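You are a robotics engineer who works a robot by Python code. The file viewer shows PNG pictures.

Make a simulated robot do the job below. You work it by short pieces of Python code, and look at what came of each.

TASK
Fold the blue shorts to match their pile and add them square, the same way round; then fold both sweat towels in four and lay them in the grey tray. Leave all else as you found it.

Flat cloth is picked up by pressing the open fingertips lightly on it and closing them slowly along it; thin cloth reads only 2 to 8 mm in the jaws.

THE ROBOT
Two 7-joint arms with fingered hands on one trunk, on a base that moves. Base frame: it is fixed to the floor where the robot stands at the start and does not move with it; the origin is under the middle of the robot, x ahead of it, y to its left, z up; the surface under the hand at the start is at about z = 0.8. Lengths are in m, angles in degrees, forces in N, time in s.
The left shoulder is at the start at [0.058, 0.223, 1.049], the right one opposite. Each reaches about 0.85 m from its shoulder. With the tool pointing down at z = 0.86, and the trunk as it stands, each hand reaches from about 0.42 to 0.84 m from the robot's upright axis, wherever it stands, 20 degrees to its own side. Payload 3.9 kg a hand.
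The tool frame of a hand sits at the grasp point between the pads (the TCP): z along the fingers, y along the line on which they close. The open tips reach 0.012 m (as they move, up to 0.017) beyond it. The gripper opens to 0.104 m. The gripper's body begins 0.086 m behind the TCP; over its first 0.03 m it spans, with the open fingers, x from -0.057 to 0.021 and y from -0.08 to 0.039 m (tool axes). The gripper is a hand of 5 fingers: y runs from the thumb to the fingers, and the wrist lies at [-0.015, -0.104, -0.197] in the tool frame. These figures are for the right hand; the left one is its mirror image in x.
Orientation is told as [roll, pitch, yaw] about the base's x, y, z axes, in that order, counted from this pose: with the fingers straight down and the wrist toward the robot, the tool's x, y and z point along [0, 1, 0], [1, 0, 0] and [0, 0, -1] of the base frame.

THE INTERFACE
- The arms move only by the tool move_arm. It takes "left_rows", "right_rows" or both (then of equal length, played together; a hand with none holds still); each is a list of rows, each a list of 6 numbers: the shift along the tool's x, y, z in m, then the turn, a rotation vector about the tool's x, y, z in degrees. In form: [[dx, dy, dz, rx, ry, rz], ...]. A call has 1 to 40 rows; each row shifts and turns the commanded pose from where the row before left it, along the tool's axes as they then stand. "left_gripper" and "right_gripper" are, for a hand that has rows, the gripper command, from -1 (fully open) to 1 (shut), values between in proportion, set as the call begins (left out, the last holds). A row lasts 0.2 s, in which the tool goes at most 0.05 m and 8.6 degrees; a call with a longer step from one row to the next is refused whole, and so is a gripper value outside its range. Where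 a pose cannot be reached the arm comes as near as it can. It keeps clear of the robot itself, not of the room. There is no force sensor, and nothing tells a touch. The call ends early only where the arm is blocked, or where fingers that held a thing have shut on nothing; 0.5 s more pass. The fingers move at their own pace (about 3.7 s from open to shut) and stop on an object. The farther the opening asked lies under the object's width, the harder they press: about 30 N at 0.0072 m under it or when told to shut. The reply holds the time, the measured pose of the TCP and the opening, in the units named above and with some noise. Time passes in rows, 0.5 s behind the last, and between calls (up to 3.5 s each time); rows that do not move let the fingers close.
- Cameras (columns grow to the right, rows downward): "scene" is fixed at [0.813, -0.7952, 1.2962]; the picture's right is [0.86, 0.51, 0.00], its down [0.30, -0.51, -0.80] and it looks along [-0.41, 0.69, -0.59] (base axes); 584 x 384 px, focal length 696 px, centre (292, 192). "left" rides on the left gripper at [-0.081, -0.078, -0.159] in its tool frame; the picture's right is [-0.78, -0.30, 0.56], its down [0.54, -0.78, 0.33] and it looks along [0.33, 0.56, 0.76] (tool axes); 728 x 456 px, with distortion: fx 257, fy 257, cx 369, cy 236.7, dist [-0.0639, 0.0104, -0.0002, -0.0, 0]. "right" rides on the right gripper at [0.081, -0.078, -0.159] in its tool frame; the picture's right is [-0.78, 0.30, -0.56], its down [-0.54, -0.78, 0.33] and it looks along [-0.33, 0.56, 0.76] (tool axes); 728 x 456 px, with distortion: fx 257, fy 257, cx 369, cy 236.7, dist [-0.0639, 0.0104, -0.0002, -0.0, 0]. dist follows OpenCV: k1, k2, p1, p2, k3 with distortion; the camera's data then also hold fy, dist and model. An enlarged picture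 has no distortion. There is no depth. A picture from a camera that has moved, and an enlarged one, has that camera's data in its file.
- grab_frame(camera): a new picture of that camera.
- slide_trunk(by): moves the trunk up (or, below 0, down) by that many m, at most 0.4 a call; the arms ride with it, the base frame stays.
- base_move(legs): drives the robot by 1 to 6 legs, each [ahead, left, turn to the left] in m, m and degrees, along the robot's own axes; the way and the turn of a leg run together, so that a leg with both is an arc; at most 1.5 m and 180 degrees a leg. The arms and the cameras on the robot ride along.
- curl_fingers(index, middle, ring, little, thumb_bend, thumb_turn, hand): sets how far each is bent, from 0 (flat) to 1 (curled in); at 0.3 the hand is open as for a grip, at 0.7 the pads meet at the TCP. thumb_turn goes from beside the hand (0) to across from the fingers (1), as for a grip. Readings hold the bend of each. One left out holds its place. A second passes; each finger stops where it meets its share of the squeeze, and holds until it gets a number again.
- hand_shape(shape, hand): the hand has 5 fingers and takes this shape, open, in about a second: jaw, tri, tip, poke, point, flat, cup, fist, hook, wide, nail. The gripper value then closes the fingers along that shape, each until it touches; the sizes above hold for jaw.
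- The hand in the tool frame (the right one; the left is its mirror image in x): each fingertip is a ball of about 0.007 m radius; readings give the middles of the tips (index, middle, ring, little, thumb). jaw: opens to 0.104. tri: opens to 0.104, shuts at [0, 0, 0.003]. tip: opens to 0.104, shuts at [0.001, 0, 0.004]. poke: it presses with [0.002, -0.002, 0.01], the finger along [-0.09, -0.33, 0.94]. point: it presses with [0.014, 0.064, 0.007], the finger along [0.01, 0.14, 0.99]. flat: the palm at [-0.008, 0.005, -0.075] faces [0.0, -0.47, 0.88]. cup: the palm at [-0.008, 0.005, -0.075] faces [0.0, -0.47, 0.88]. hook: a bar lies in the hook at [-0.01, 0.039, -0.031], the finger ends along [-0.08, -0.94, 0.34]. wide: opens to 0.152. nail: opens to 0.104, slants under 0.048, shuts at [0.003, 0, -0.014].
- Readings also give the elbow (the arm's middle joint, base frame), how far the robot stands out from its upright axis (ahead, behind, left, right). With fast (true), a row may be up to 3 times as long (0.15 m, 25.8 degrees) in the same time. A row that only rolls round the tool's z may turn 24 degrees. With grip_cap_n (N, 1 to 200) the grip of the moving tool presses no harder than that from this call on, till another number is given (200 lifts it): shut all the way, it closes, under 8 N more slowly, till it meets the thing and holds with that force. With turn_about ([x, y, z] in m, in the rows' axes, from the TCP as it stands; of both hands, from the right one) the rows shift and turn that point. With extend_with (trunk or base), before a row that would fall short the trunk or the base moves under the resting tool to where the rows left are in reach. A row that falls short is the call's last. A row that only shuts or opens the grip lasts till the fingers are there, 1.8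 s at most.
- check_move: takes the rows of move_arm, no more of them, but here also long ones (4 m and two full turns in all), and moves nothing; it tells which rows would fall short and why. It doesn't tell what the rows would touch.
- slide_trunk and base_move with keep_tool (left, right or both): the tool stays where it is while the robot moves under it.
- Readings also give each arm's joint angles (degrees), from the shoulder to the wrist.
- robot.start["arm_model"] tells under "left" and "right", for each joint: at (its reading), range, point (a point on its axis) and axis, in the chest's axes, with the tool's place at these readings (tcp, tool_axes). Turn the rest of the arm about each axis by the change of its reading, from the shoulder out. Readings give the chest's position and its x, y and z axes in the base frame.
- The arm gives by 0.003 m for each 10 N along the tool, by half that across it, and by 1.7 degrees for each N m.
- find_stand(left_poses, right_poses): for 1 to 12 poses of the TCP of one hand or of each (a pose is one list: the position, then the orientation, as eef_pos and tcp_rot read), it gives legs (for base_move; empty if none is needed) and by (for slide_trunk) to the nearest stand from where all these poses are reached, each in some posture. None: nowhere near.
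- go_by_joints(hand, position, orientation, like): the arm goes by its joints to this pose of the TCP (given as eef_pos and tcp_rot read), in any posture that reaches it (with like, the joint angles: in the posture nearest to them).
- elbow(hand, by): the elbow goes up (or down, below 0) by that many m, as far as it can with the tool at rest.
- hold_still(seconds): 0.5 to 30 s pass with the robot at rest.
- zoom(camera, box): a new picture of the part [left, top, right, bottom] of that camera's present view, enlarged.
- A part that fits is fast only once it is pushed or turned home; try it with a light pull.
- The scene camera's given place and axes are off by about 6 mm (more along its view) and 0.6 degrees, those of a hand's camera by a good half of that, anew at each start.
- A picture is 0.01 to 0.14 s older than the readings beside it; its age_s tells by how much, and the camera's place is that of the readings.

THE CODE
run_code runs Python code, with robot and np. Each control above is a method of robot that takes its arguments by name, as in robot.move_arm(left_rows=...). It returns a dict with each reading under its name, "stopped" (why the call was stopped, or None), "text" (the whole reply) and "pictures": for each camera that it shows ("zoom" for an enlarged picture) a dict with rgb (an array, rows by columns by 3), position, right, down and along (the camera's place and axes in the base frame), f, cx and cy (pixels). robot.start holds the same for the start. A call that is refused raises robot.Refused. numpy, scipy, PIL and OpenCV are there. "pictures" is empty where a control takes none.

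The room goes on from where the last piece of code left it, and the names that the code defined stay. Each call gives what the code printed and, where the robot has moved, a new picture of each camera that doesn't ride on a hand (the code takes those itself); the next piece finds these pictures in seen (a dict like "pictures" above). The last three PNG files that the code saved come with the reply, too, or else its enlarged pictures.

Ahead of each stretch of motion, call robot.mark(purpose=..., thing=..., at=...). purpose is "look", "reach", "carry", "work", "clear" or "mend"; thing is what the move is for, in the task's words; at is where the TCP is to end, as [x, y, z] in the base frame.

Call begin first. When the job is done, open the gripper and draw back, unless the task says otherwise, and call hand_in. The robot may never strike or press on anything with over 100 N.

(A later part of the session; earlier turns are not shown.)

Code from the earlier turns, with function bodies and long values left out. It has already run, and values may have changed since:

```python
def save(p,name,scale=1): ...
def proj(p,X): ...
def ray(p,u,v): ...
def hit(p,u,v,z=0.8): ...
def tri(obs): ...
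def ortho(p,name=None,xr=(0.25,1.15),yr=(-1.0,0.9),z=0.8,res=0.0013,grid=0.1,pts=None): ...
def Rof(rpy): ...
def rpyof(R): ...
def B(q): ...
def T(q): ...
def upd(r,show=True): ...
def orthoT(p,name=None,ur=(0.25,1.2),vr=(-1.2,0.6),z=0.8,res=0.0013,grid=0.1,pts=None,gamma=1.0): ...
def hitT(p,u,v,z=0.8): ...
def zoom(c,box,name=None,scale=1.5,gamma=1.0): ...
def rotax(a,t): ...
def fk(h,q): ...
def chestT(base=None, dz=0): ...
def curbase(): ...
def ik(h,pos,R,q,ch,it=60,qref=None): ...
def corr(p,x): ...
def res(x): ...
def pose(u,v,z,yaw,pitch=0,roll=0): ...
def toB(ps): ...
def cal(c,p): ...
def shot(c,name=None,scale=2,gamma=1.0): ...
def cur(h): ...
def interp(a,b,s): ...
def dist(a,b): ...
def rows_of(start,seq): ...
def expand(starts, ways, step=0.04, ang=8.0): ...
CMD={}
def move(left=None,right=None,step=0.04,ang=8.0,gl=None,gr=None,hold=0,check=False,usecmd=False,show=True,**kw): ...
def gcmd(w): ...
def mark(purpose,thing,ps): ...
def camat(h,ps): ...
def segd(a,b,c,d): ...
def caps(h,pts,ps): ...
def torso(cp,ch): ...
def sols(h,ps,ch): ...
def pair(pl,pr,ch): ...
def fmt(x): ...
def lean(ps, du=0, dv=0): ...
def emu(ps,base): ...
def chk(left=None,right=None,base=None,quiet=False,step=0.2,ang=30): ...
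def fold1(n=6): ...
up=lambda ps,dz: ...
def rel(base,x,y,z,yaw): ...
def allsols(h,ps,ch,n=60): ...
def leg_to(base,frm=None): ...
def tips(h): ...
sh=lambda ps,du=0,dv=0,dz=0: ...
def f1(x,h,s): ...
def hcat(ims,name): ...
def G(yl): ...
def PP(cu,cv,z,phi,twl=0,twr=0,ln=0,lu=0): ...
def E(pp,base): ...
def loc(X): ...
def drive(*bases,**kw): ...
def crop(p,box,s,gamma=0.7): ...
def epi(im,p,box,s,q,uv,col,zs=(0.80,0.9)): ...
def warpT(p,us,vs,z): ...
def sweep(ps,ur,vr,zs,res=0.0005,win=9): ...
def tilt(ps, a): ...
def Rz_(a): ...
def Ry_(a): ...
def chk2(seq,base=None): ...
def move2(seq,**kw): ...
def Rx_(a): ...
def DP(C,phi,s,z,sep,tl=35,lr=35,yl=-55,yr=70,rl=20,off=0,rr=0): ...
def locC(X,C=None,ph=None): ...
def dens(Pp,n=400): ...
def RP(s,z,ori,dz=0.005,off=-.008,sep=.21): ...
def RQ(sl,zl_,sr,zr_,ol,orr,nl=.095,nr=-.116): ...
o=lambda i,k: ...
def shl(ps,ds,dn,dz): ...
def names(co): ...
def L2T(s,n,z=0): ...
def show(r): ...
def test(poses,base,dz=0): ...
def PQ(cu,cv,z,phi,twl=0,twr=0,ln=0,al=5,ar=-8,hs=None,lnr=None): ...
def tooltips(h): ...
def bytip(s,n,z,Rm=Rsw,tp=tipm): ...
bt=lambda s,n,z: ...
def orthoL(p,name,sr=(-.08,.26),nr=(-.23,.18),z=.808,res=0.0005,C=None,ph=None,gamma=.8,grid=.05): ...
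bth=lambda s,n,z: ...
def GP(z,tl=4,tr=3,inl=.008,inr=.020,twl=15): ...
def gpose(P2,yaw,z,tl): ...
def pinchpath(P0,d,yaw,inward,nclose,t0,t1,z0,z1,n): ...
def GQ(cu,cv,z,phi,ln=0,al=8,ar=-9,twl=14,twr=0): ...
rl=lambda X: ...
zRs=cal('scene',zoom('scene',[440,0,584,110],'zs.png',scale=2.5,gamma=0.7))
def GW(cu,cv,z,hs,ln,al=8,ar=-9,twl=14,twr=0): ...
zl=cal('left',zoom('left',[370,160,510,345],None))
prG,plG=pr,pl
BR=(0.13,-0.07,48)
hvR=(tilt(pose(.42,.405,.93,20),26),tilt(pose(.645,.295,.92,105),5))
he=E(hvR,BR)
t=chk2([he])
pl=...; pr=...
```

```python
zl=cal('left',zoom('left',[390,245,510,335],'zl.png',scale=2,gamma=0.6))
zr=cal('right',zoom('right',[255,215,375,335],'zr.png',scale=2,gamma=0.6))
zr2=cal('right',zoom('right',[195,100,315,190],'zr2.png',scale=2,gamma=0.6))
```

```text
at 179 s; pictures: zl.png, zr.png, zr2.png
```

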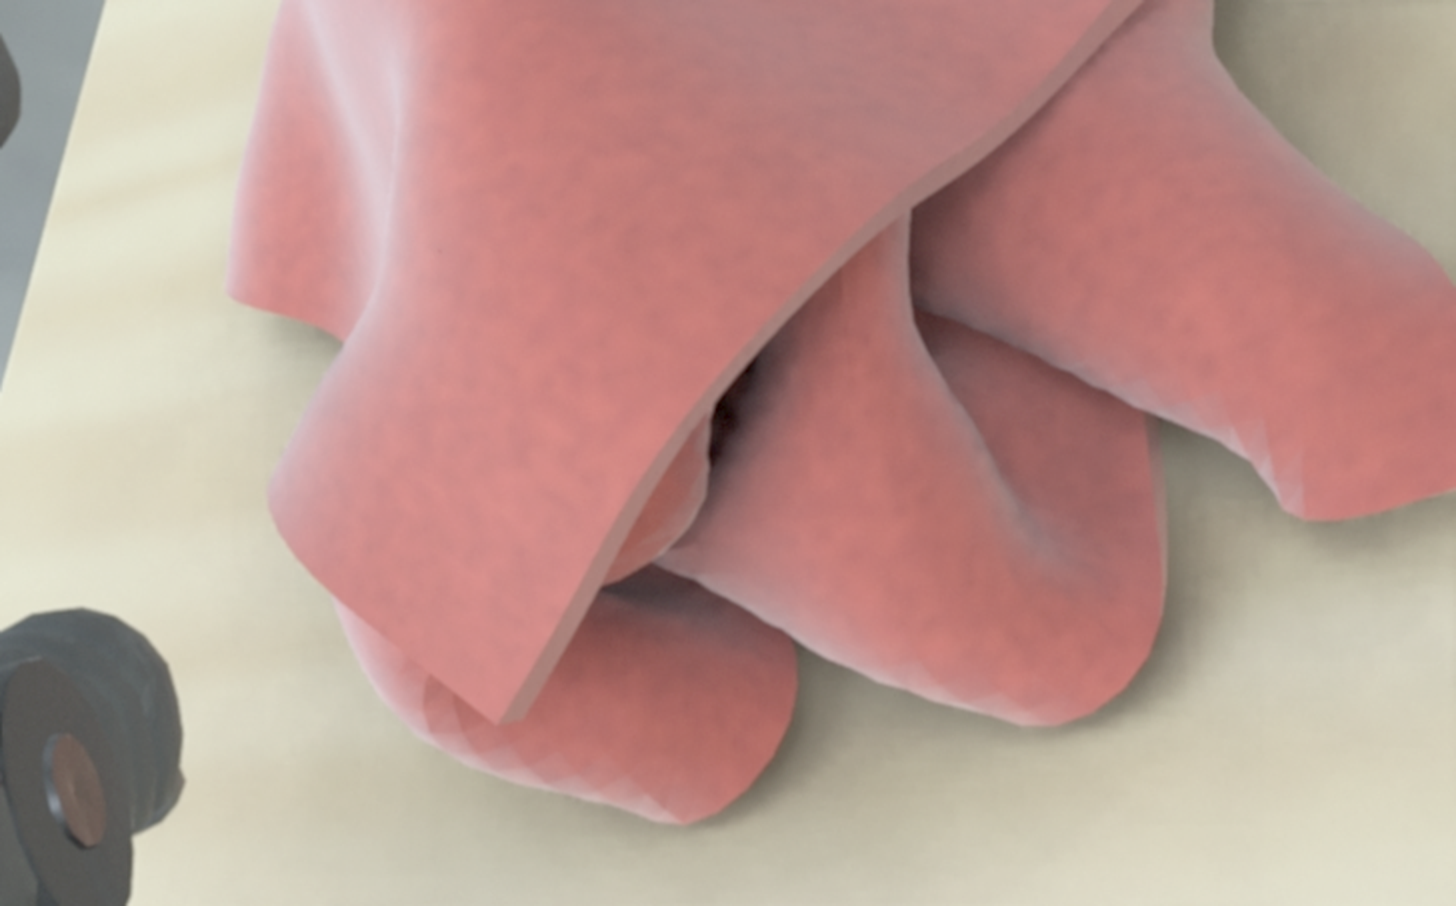

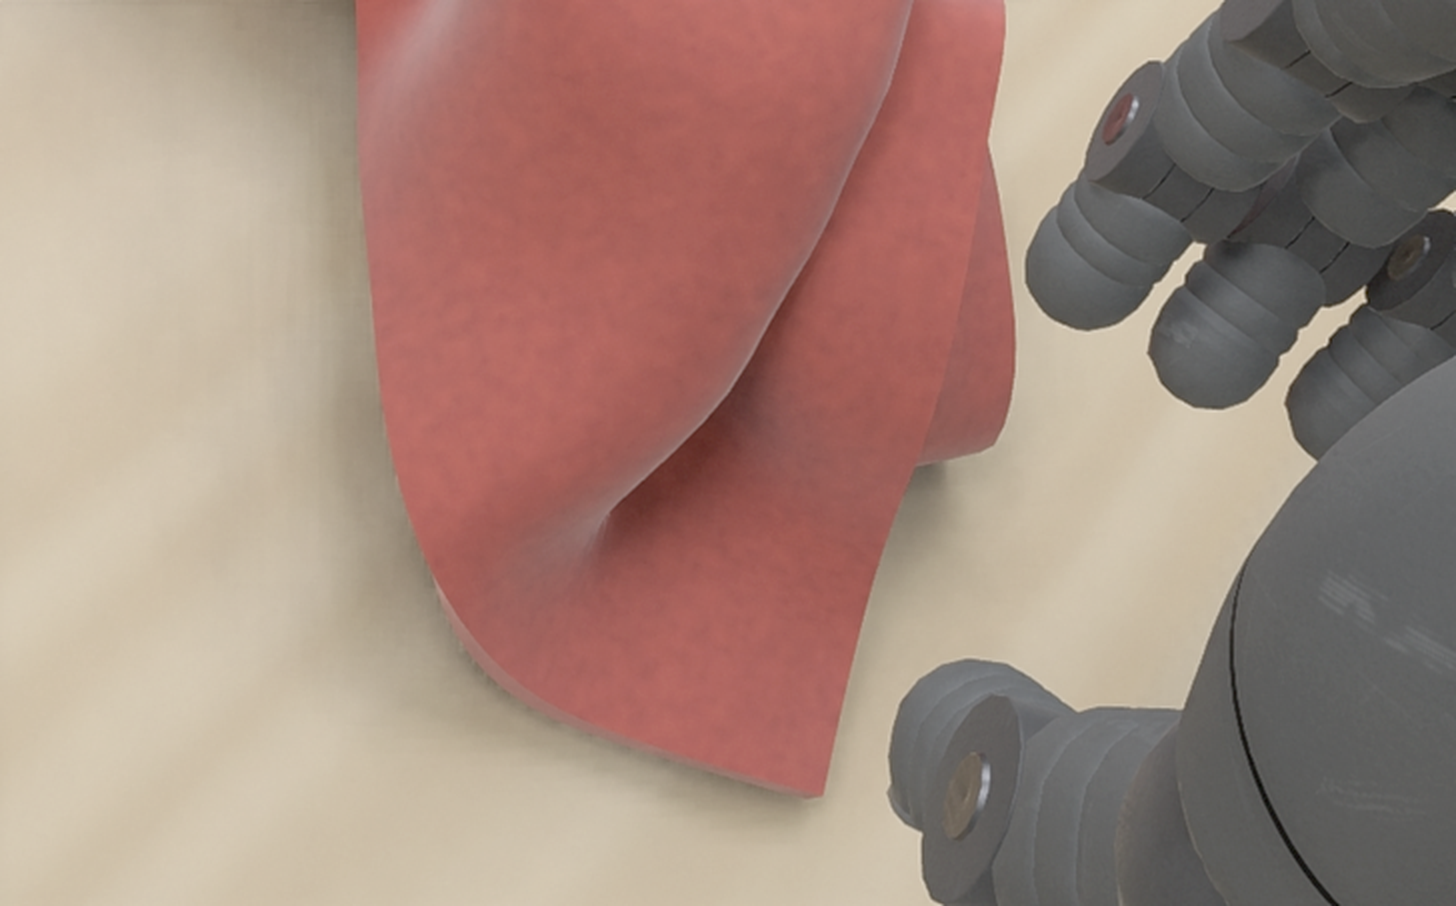

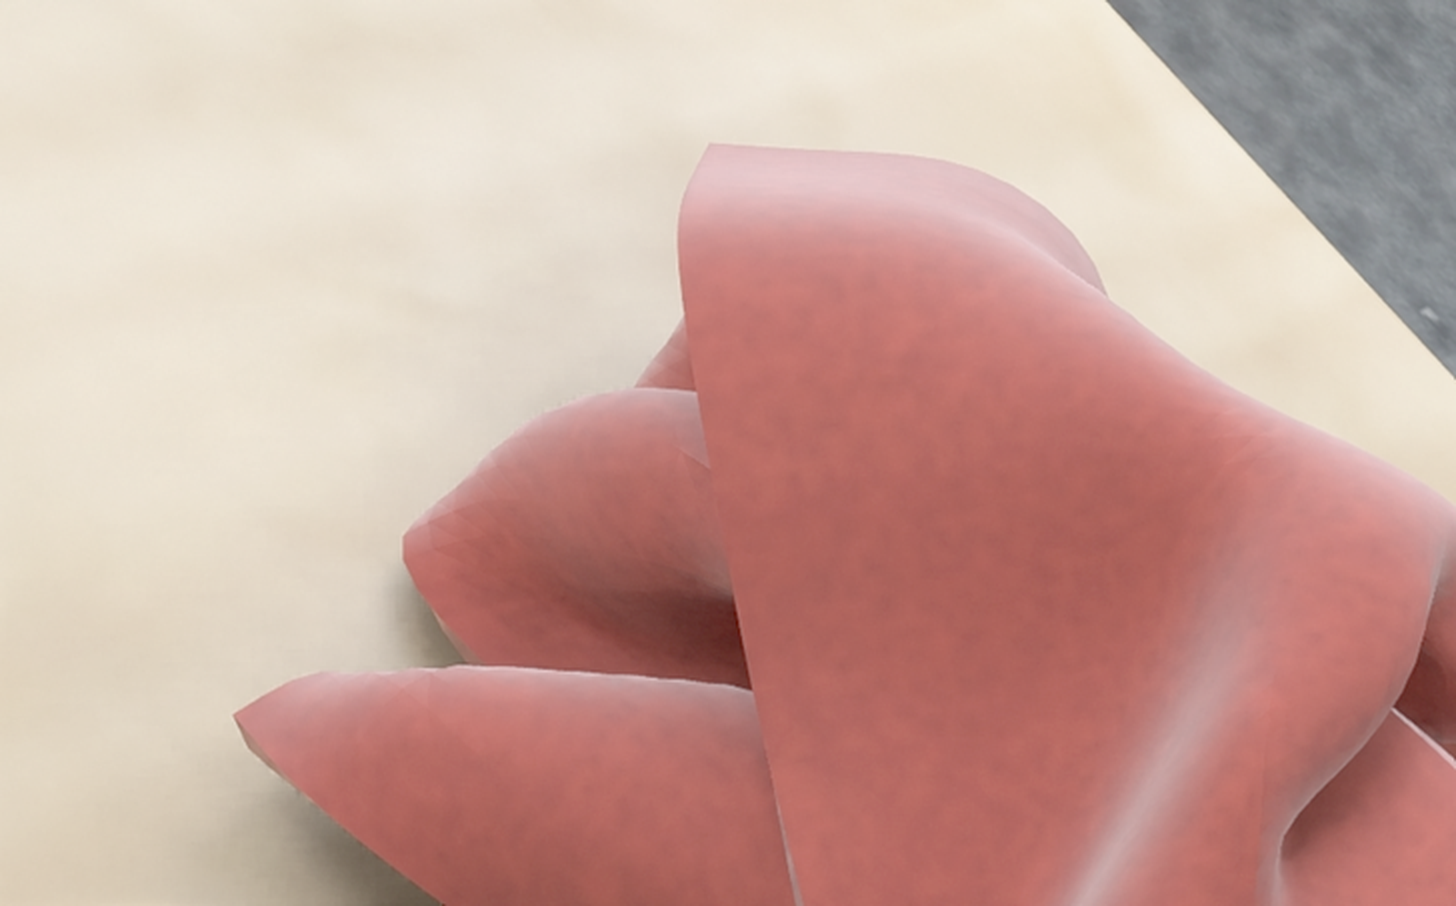

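```python
X,e=tri([(zl,500/2,722/2),(zr2,710/2,143/2),(zRs,470/2.5,178/2.5)]); R2=T(X); print('R2',R2.round(4),e)
X,e=tri([(zl,500/2,722/2),(zr2,710/2,143/2)]); print('R2 hands',T(X).round(4),e)
X,e=tri([(zr,824/2,795/2),(pl,1048/2,345/2),(zRs,1368/2.5,873/2.5)]); R1=T(X); print('R1',R1.round(4),e)
def curve3(pa,A,pb,Bq):
    Bd=dens(np.array(Bq,float),500); out=[]
    for a in A:
        best=None
        for b in Bd[::2]:
            X,e=tri([(pa,*a),(pb,*b)]); er=np.abs(np.array(e)).sum()
            if best is None or er<best[0]: best=(er,T(X))
        out.append(best); print(np.round(a),best[1].round(3),round(best[0],1))
    return out
print('short edge at R2')
c=curve3(zl,np.array([(540,660),(580,580),(630,497),(710,390),(800,292),(900,198),(1000,125)])/2,zRs,np.array([(470,178),(498,156),(525,180),(560,235),(600,295),(645,360),(700,425),(760,510),(800,585)])/2.5)
print('long edge at R2')
c=curve3(zl,np.array([(420,660),(340,597),(285,540)])/2,zr2,np.array([(710,143),(830,150),(930,157),(1000,180),(1060,220),(1100,280)])/2)
for nm,obs in [('fold A tip',[(zl,1040/2,725/2),(zr2,403/2,545/2),(zRs,388/2.5,422/2.5)]),('bump',[(zl,690/2,500/2),(zRs,535/2.5,240/2.5)])]:
    X,e=tri(obs); print(nm,T(X).round(3),e)
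for z in(.805,.815,.825): print(z,'low fold',hitT(zl,685/2,822/2,z).round(3),hitT(zl,430/2,735/2,z).round(3),hitT(zl,795/2,660/2,z).round(3))
print('R1 short edge');
for q in [(700,765),(560,712),(470,650)]: print(hitT(zr,q[0]/2,q[1]/2,.806).round(3))
print('R1 long edge')
c=curve3(zr,np.array([(845,690),(872,580),(912,470),(955,320)])/2,zRs,np.array([(1368,873),(1355,740),(1335,600),(1310,450),(1275,305)])/2.5)
```

```text
R2 [0.4421 0.413  0.8377] [array([ 3.1, -3.5]), array([17. ,  5.4]), array([-8.2,  0.1])]
R2 hands [0.4398 0.4112 0.8387] [array([7.3, 2.9]), array([ 5.4, -3.2])]
R1 [0.6707 0.3022 0.8048] [array([7.7, 2.2]), array([-1.1, -0.5]), array([-8.7,  3.7])]
short edge at R2
[270. 330.] [0.508 0.468 0.749] 7.9
[290. 290.] [0.452 0.402 0.844] 0.4
[315. 248.] [0.5   0.428 0.791] 0.3
[355. 195.] [0.484 0.397 0.829] 0.3
[400. 146.] [0.488 0.383 0.837] 0.3
[450.  99.] [0.472 0.359 0.865] 0.3
[500.  62.] [0.475 0.348 0.868] 0.4
long edge at R2
[210. 330.] [0.448 0.422 0.841] 0.3
[170. 298.] [0.455 0.431 0.844] 0.3
[142. 270.] [0.465 0.441 0.842] 0.1
fold A tip [0.453 0.368 0.804] [array([23.7,  0.9]), array([30.3, -6.6]), array([-6.8,  1.2])]
bump [0.467 0.397 0.835] [array([-6.7, -6.3]), array([-2.9,  2.4])]
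0.805 low fold [0.447 0.411 0.805] [0.462 0.445 0.805] [0.465 0.399 0.805]
0.815 low fold [0.441 0.405 0.815] [0.455 0.438 0.815] [0.458 0.394 0.815]
0.825 low fold [0.436 0.4   0.825] [0.449 0.431 0.825] [0.452 0.388 0.825]
R1 short edge
[0.65  0.292 0.806]
[0.63  0.284 0.806]
[0.615 0.282 0.806]
R1 long edge
[422. 345.] [0.667 0.321 0.796] 18.0
[436. 290.] [0.662 0.344 0.785] 12.0
[456. 235.] [0.657 0.37  0.776] 0.2
[478. 160.] [0.644 0.392 0.788] 0.2
at 179 s; pictures: none, as the robot has not moved
```

```python
ttl=tooltips('left'); ttr=tooltips('right'); print(ttl.round(4),ttr.round(4))
dv=lambda a:np.array([np.cos(np.radians(a)),np.sin(np.radians(a)),0])
yl_,yr_=40,115
El=np.array([.441,.412,0])+.017*dv(-44); Er=np.array([.6707,.3022,0])+.020*dv(205)
Rl=tilt(pose(0,0,0,yl_),42)[1]; Rr=tilt(pose(0,0,0,yr_),6.5)[1]
gl0=(El-.005*dv(yl_)+[0,0,.8255]-Rl@ttl[4],Rl)
gr0=(Er-.011*dv(yr_)+[0,0,.807]-Rr@ttr[4],Rr)
for g,tt in((gl0,ttl),(gr0,ttr)): print(g[0].round(4),[(g[0]+g[1]@q).round(3).tolist() for q in tt])
pre=[((gl0[0]-.022*dv(yl_)+[0,0,.02],Rl),up(gr0,.045)),((gl0[0]-.018*dv(yl_),Rl),up(gr0,.015)),(gl0,gr0)]
print(chk2(pre))
def NP(C,phi,s,z,sep,tl=30,tw=0,off=0,dz=0):
    Rz=Rz_(phi); c=np.array([C[0],C[1],z])+Rz@[s,off,0]
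    return (c+Rz@[0,sep/2,dz],Rz@tilt(pose(0,0,0,-tw),tl)[1]),(c-Rz@[0,sep/2,dz],Rz@tilt(pose(0,0,0,tw),tl)[1])
C3=(.49,-.02);PH3=42
for base in [(0.10,-0.37,42),(0.05,-0.28,30),(0.12,-0.30,38),(0.14,-.33,42)]:
    print(base)
    for s,z,tl in [(-.02,1.27,50),(.21,1.0,35),(.025,.83,25)]:
        print('   ',show(pair(*NP(C3,PH3,s,z,.255,tl,8),chestT(base))))
```

```text
[[-0.006   0.025   0.0038]
 [ 0.0104  0.0249  0.004 ]
 [ 0.0285  0.0243  0.0004]
 [ 0.0423  0.0278 -0.0121]
 [ 0.0003 -0.0266  0.0024]] [[ 0.006   0.0258  0.0037]
 [-0.0111  0.025   0.0044]
 [-0.028   0.0247  0.0001]
 [-0.0424  0.0273 -0.0123]
 [ 0.0003 -0.0259  0.0035]]
[0.4635 0.4084 0.8451] [[0.484, 0.417, 0.859], [0.473, 0.43, 0.859], [0.459, 0.442, 0.861], [0.446, 0.449, 0.873], [0.449, 0.397, 0.826]]
[0.6468 0.3069 0.8134] [[0.63, 0.328, 0.813], [0.646, 0.335, 0.812], [0.662, 0.341, 0.816], [0.674, 0.348, 0.829], [0.657, 0.284, 0.807]]
every row is in reach
(0.1, -0.37, 42)
    (np.float64(0.072), [128, 44, -64, 118, 50, -84, 64], [112, 36, -44, 119, 42, -95, 53])
    (np.float64(0.068), [102, 34, -85, 86, 32, -50, 64], [83, 29, -54, 87, 26, -59, 44])
    (np.float64(0.063), [92, 48, -98, 124, 15, -68, 88], [-63, 139, 52, 124, 14, -62, 111])
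(0.05, -0.28, 30)
    (np.float64(0.072), [142, 39, -75, 122, 52, -99, 77], [108, 41, -41, 115, 51, -80, 45])
    (np.float64(0.068), [105, 41, -88, 99, 27, -66, 76], [85, 25, -55, 80, 37, -49, 32])
    (np.float64(0.063), [95, 43, -104, 131, 14, -89, 101], [-57, 140, 44, 119, 7, -45, 113])
(0.12, -0.3, 38)
    (np.float64(0.072), [134, 40, -61, 126, 54, -99, 71], [114, 41, -40, 126, 51, -97, 55])
    (np.float64(0.068), [104, 41, -86, 105, 28, -64, 74], [80, 34, -53, 100, 28, -63, 45])
    (np.float64(0.063), [94, 46, -104, 137, 11, -85, 98], [-54, 140, 39, 134, 7, -63, 120])
(0.14, -0.33, 42)
    (np.float64(0.072), [131, 44, -60, 126, 55, -92, 67], [116, 38, -42, 126, 48, -103, 57])
    (np.float64(0.068), [103, 40, -85, 101, 30, -58, 70], [80, 35, -53, 102, 25, -67, 48])
    (np.float64(0.063), [93, 49, -102, 135, 11, -77, 93], [-54, 143, 39, 135, 10, -69, 123])
at 179 s; pictures: scene
```

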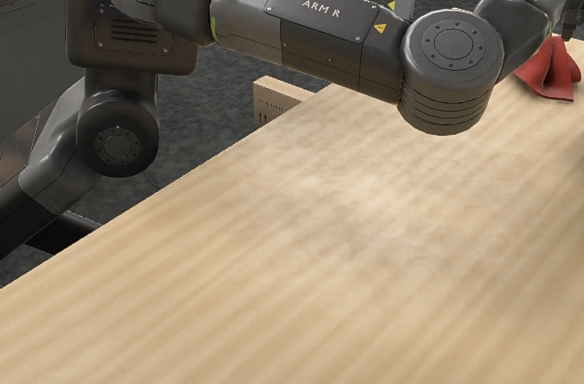

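```python
mark('reach','red sweat towel: two corners',gr0)
move2(pre,step=[.025,.015,.008],ang=7,usecmd=False)
print(tips('left').round(3)); print(tips('right').round(3))
zl=cal('left',zoom('left',[310,210,470,370],'zl.png',scale=2,gamma=0.6))
zr=cal('right',zoom('right',[270,210,430,370],'zr.png',scale=2,gamma=0.6))
pr=shot('right','r.png',gamma=.7)
```

```text
t 181.7 stopped None base [0.117, -0.0862, 40.1] trunk [-0.174, 0.217]
  left T [0.4636 0.4077 0.8457] [ -0.2 -42.2  40.1] w 0.037 q [74.2, 38.3, -86.0, 118.6, -12.2, -72.0, 87.6] elb [0.02 0.43 0.94]
  right T [0.6467 0.3052 0.815 ] [  0.   -6.6 114.8] w 0.0367 q [75.8, 32.6, -55.4, 71.2, 90.6, -67.5, -40.0] elb [ 0.63 -0.09  0.95]
   err left [ 0.1 -0.7  0.6] mm 0.3 deg
   err right [-0.  -1.7  1.6] mm 0.2 deg
[[0.484 0.417 0.86 ]
 [0.473 0.429 0.859]
 [0.459 0.441 0.862]
 [0.446 0.448 0.873]
 [0.45  0.396 0.826]]
[[0.63  0.326 0.814]
 [0.646 0.333 0.814]
 [0.662 0.339 0.818]
 [0.674 0.346 0.83 ]
 [0.657 0.282 0.809]]
at 182 s; pictures: scene, zl.png, zr.png, r.png
```

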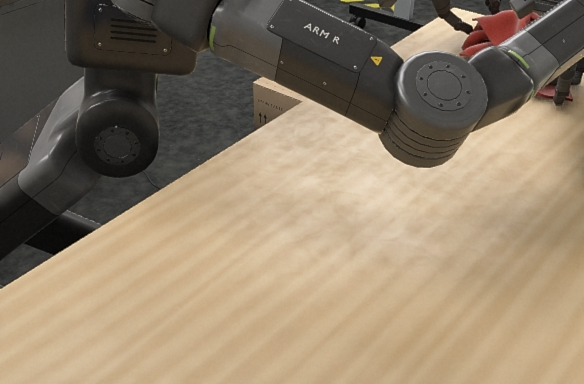

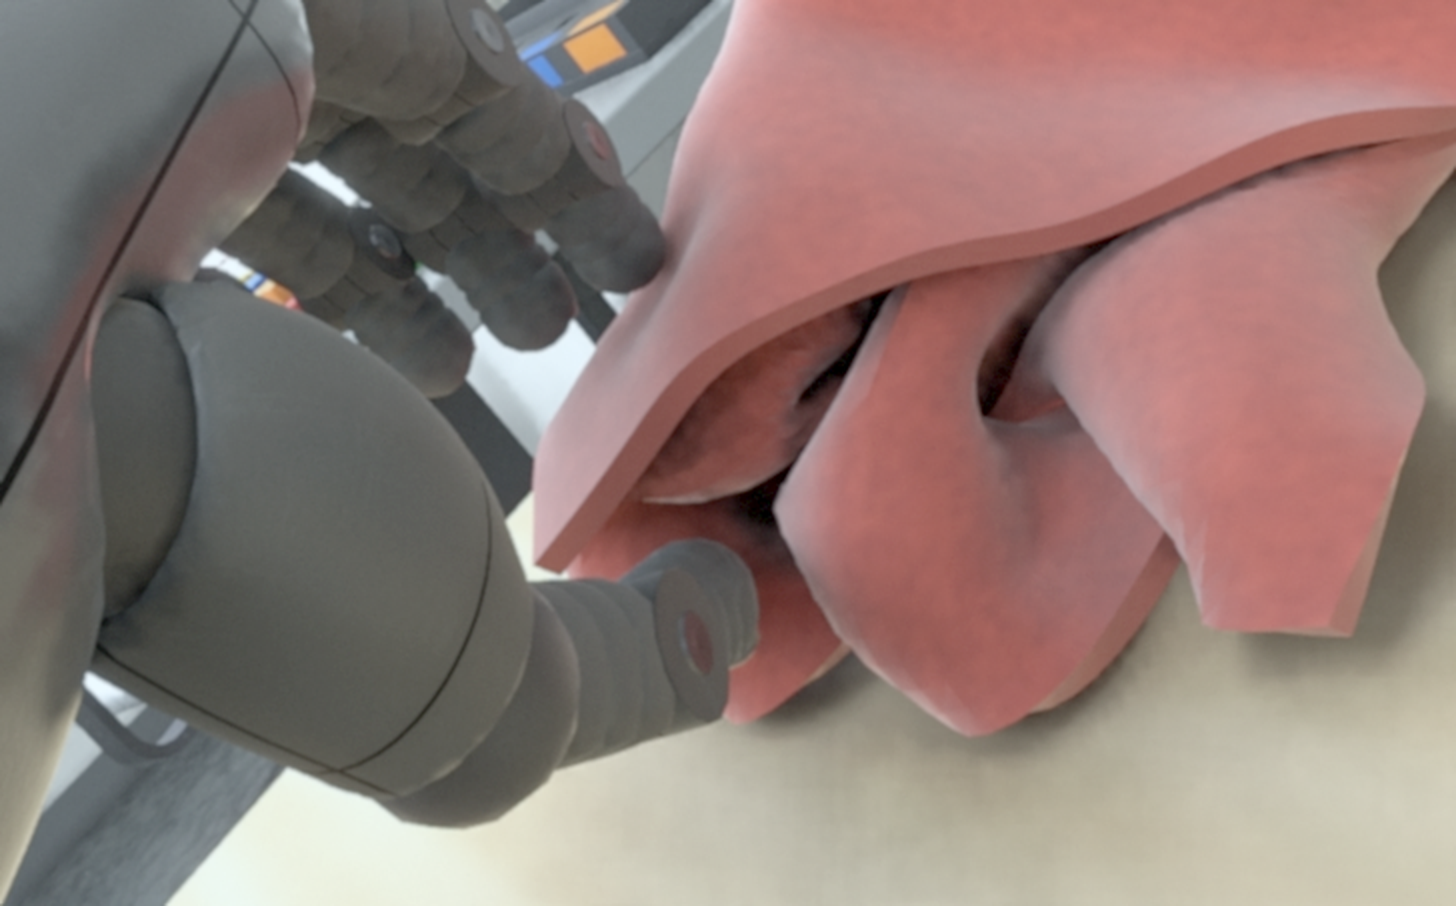

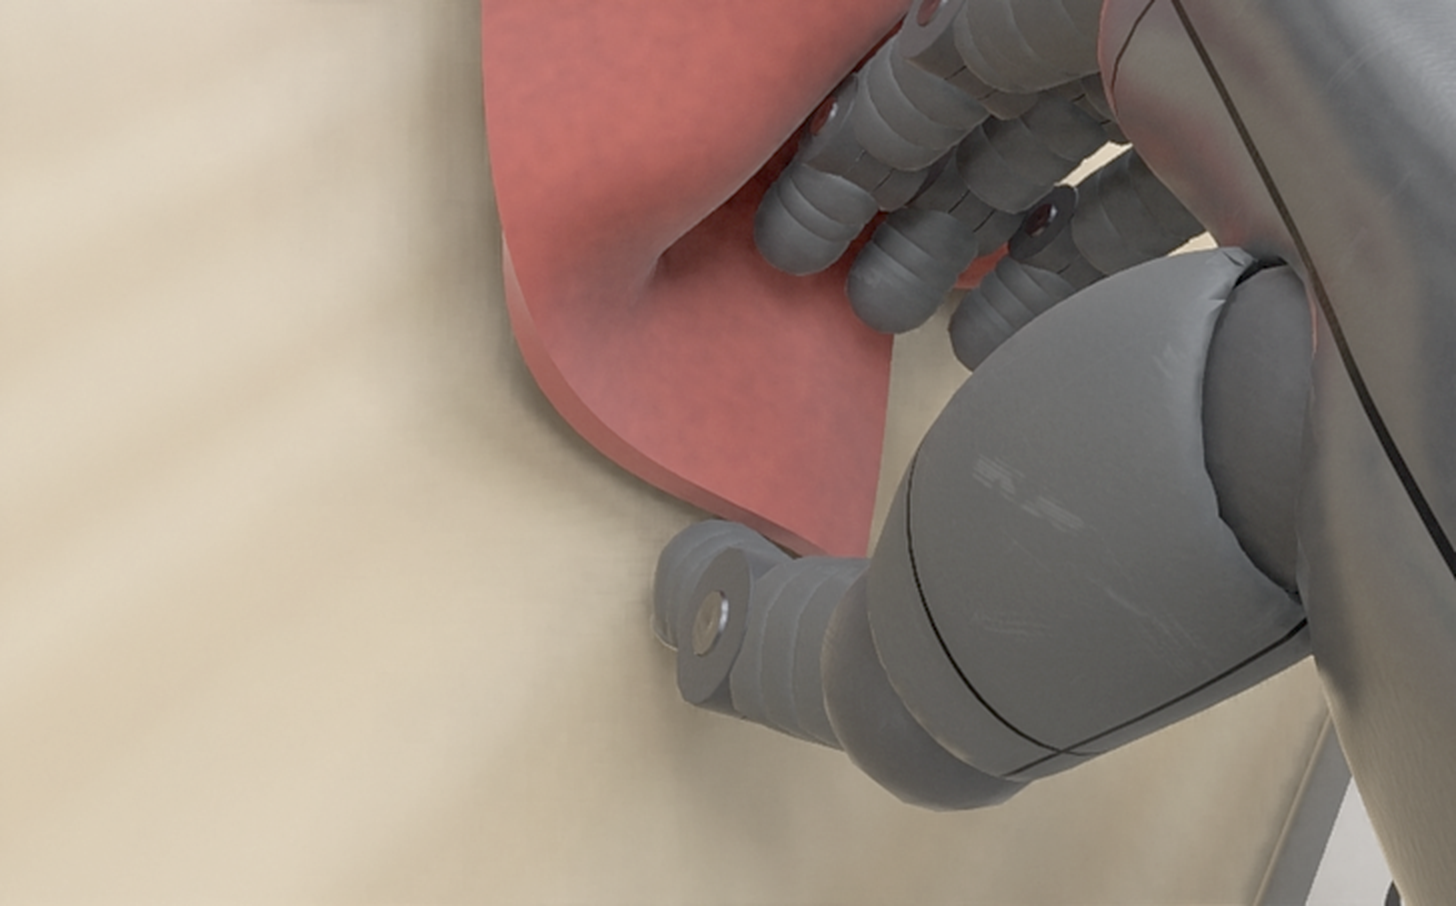

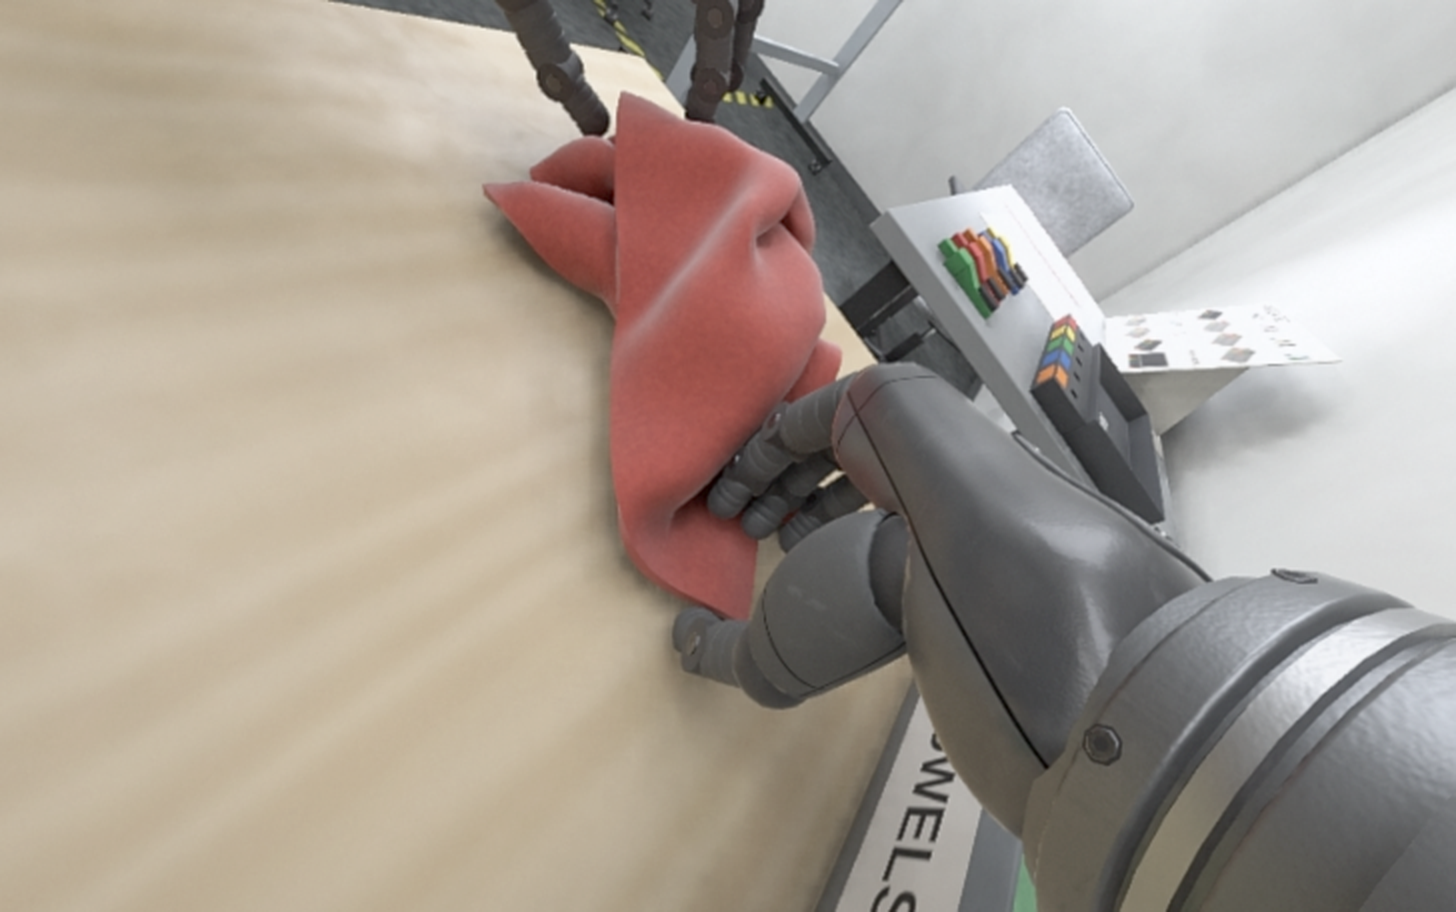

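```python
n=7
fw=[.003,.0055,.0065,.0075,.0085,.009,.0095]; uz=[0,.001,.0045,.008,.0115,.015,.017]
Lp=[(gl0[0]+fw[i]*dv(yl_)+[0,0,uz[i]],Rl) for i in range(n)]
Rp=pinchpath(gr0[0][:2],dv(yr_)[:2],yr_,.017,6.6,6,9,.8120,.8112,n)
mark('reach','red sweat towel: pinch the corners',Rp[-1])
move(Lp,Rp,step=.02,ang=8,gl=1,gr=1,hold=2,usecmd=True)
print(tips('left').round(3)); print(tips('right').round(3))
zl=cal('left',zoom('left',[310,210,470,370],'zl.png',scale=2,gamma=0.6))
zr=cal('right',zoom('right',[270,210,430,370],'zr.png',scale=2,gamma=0.6))
zr2=cal('right',zoom('right',[240,0,400,110],'zr2.png',scale=2,gamma=0.6))
```

```text
t 184.0 stopped None base [0.117, -0.0862, 40.1] trunk [-0.174, 0.217]
  left T [0.4704 0.4142 0.8628] [ -0.2 -42.2  40.1] w 0.0 q [77.2, 38.0, -85.4, 118.0, -8.7, -71.8, 86.6] elb [0.03 0.43 0.95]
  right T [0.6391 0.321  0.8151] [ -0.3  -8.9 114.8] w 0.0 q [75.3, 30.9, -54.6, 70.3, 90.5, -65.5, -40.5] elb [ 0.63 -0.08  0.94]
   err left [-0.3 -0.4  0.7] mm 0.3 deg
   err right [-0.6 -1.3  3.9] mm 0.4 deg
[[0.48  0.415 0.863]
 [0.465 0.427 0.862]
 [0.452 0.437 0.861]
 [0.438 0.442 0.873]
 [0.465 0.411 0.854]]
[[0.633 0.323 0.812]
 [0.649 0.329 0.81 ]
 [0.664 0.332 0.815]
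 [0.678 0.339 0.827]
 [0.645 0.312 0.81 ]]
at 184 s; pictures: scene, zl.png, zr.png, zr2.png
```

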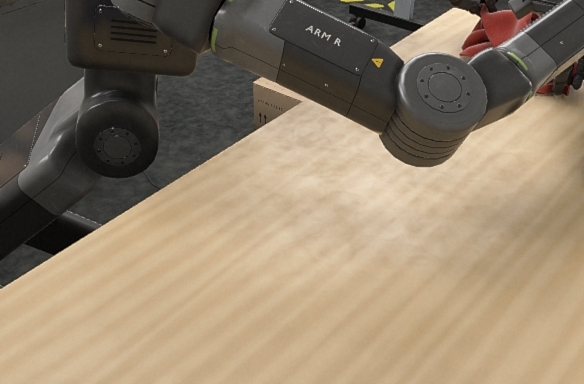

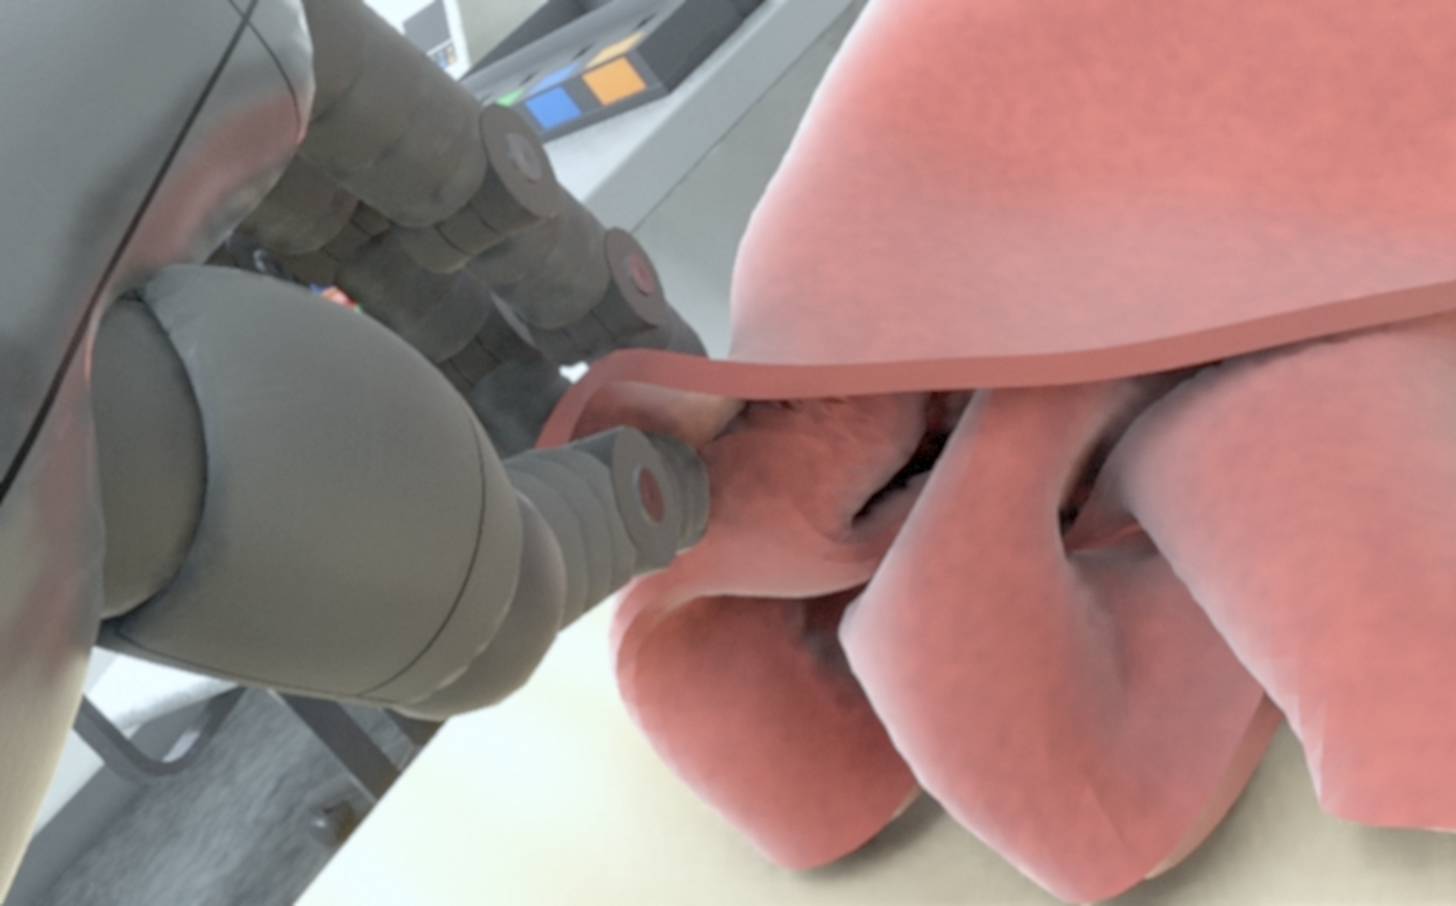

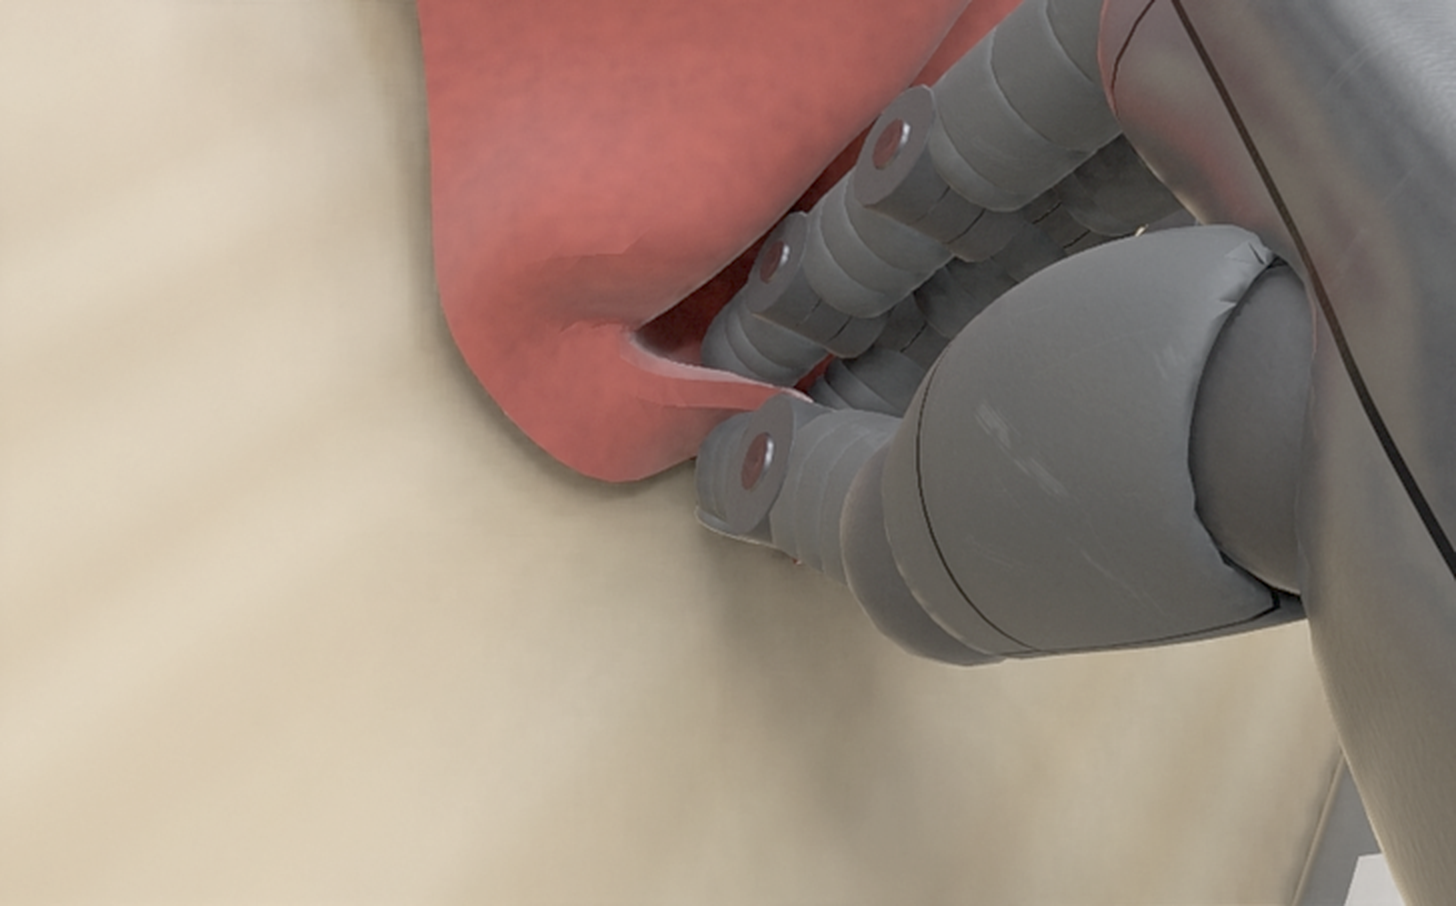

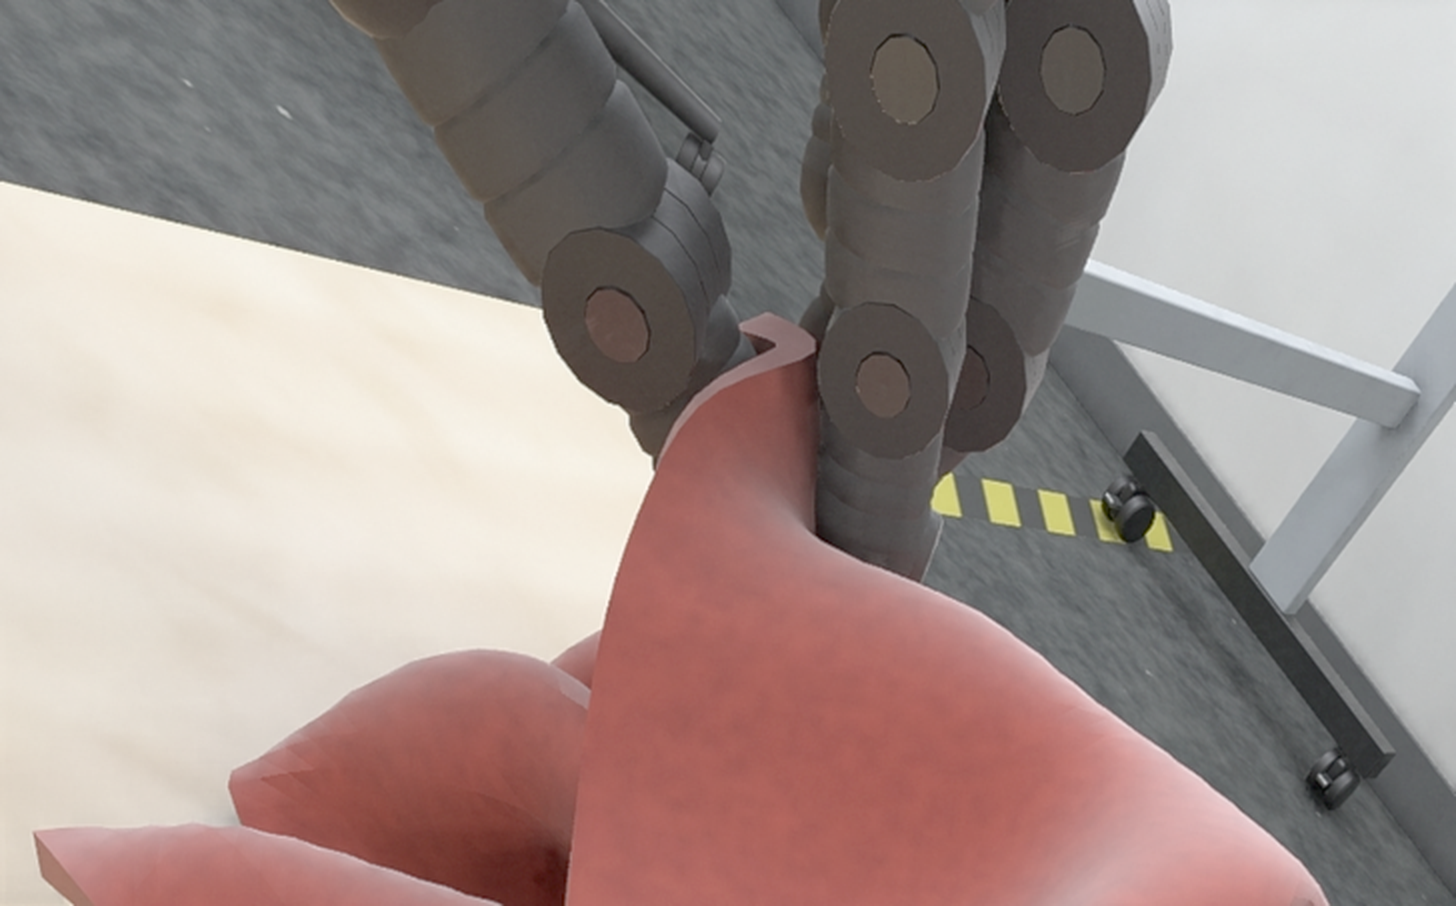

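```python
Lg,Rg=CMD['left'],CMD['right']
l1=(Lg[0]+[0,0,.02],Lg[1]); r1=up(Rg,.025)
l2=tilt(pose(.458,.405,.945,48),40); r2=tilt(pose(.645,.295,.935,85),24)
print(chk2([(l1,r1),(l2,r2)]))
mark('carry','red sweat towel: lift and spread it',r2)
move([l1,l2],[r1,r2],step=[.01,.022],ang=7,usecmd=True)
pl=shot('left','l.png',gamma=.7); pr=shot('right','r.png',gamma=.7)
```

```text
every row is in reach
t 186.6 stopped None base [0.117, -0.0862, 40.1] trunk [-0.174, 0.217]
  left T [0.4578 0.4043 0.9455] [ -0.1 -40.   47.9] w 0.0 q [85.9, 33.6, -78.7, 123.2, 5.3, -89.9, 80.6] elb [0.06 0.44 0.98]
  right T [0.6452 0.2939 0.9355] [ -0.1 -24.3  85. ] w 0.0 q [74.6, 46.1, -50.6, 101.9, 65.2, -52.6, 11.3] elb [ 0.65 -0.17  0.96]
   err left [-0.2 -0.7  0.5] mm 0.2 deg
   err right [ 0.2 -1.1  0.5] mm 0.3 deg
at 187 s; pictures: scene, l.png, r.png
```

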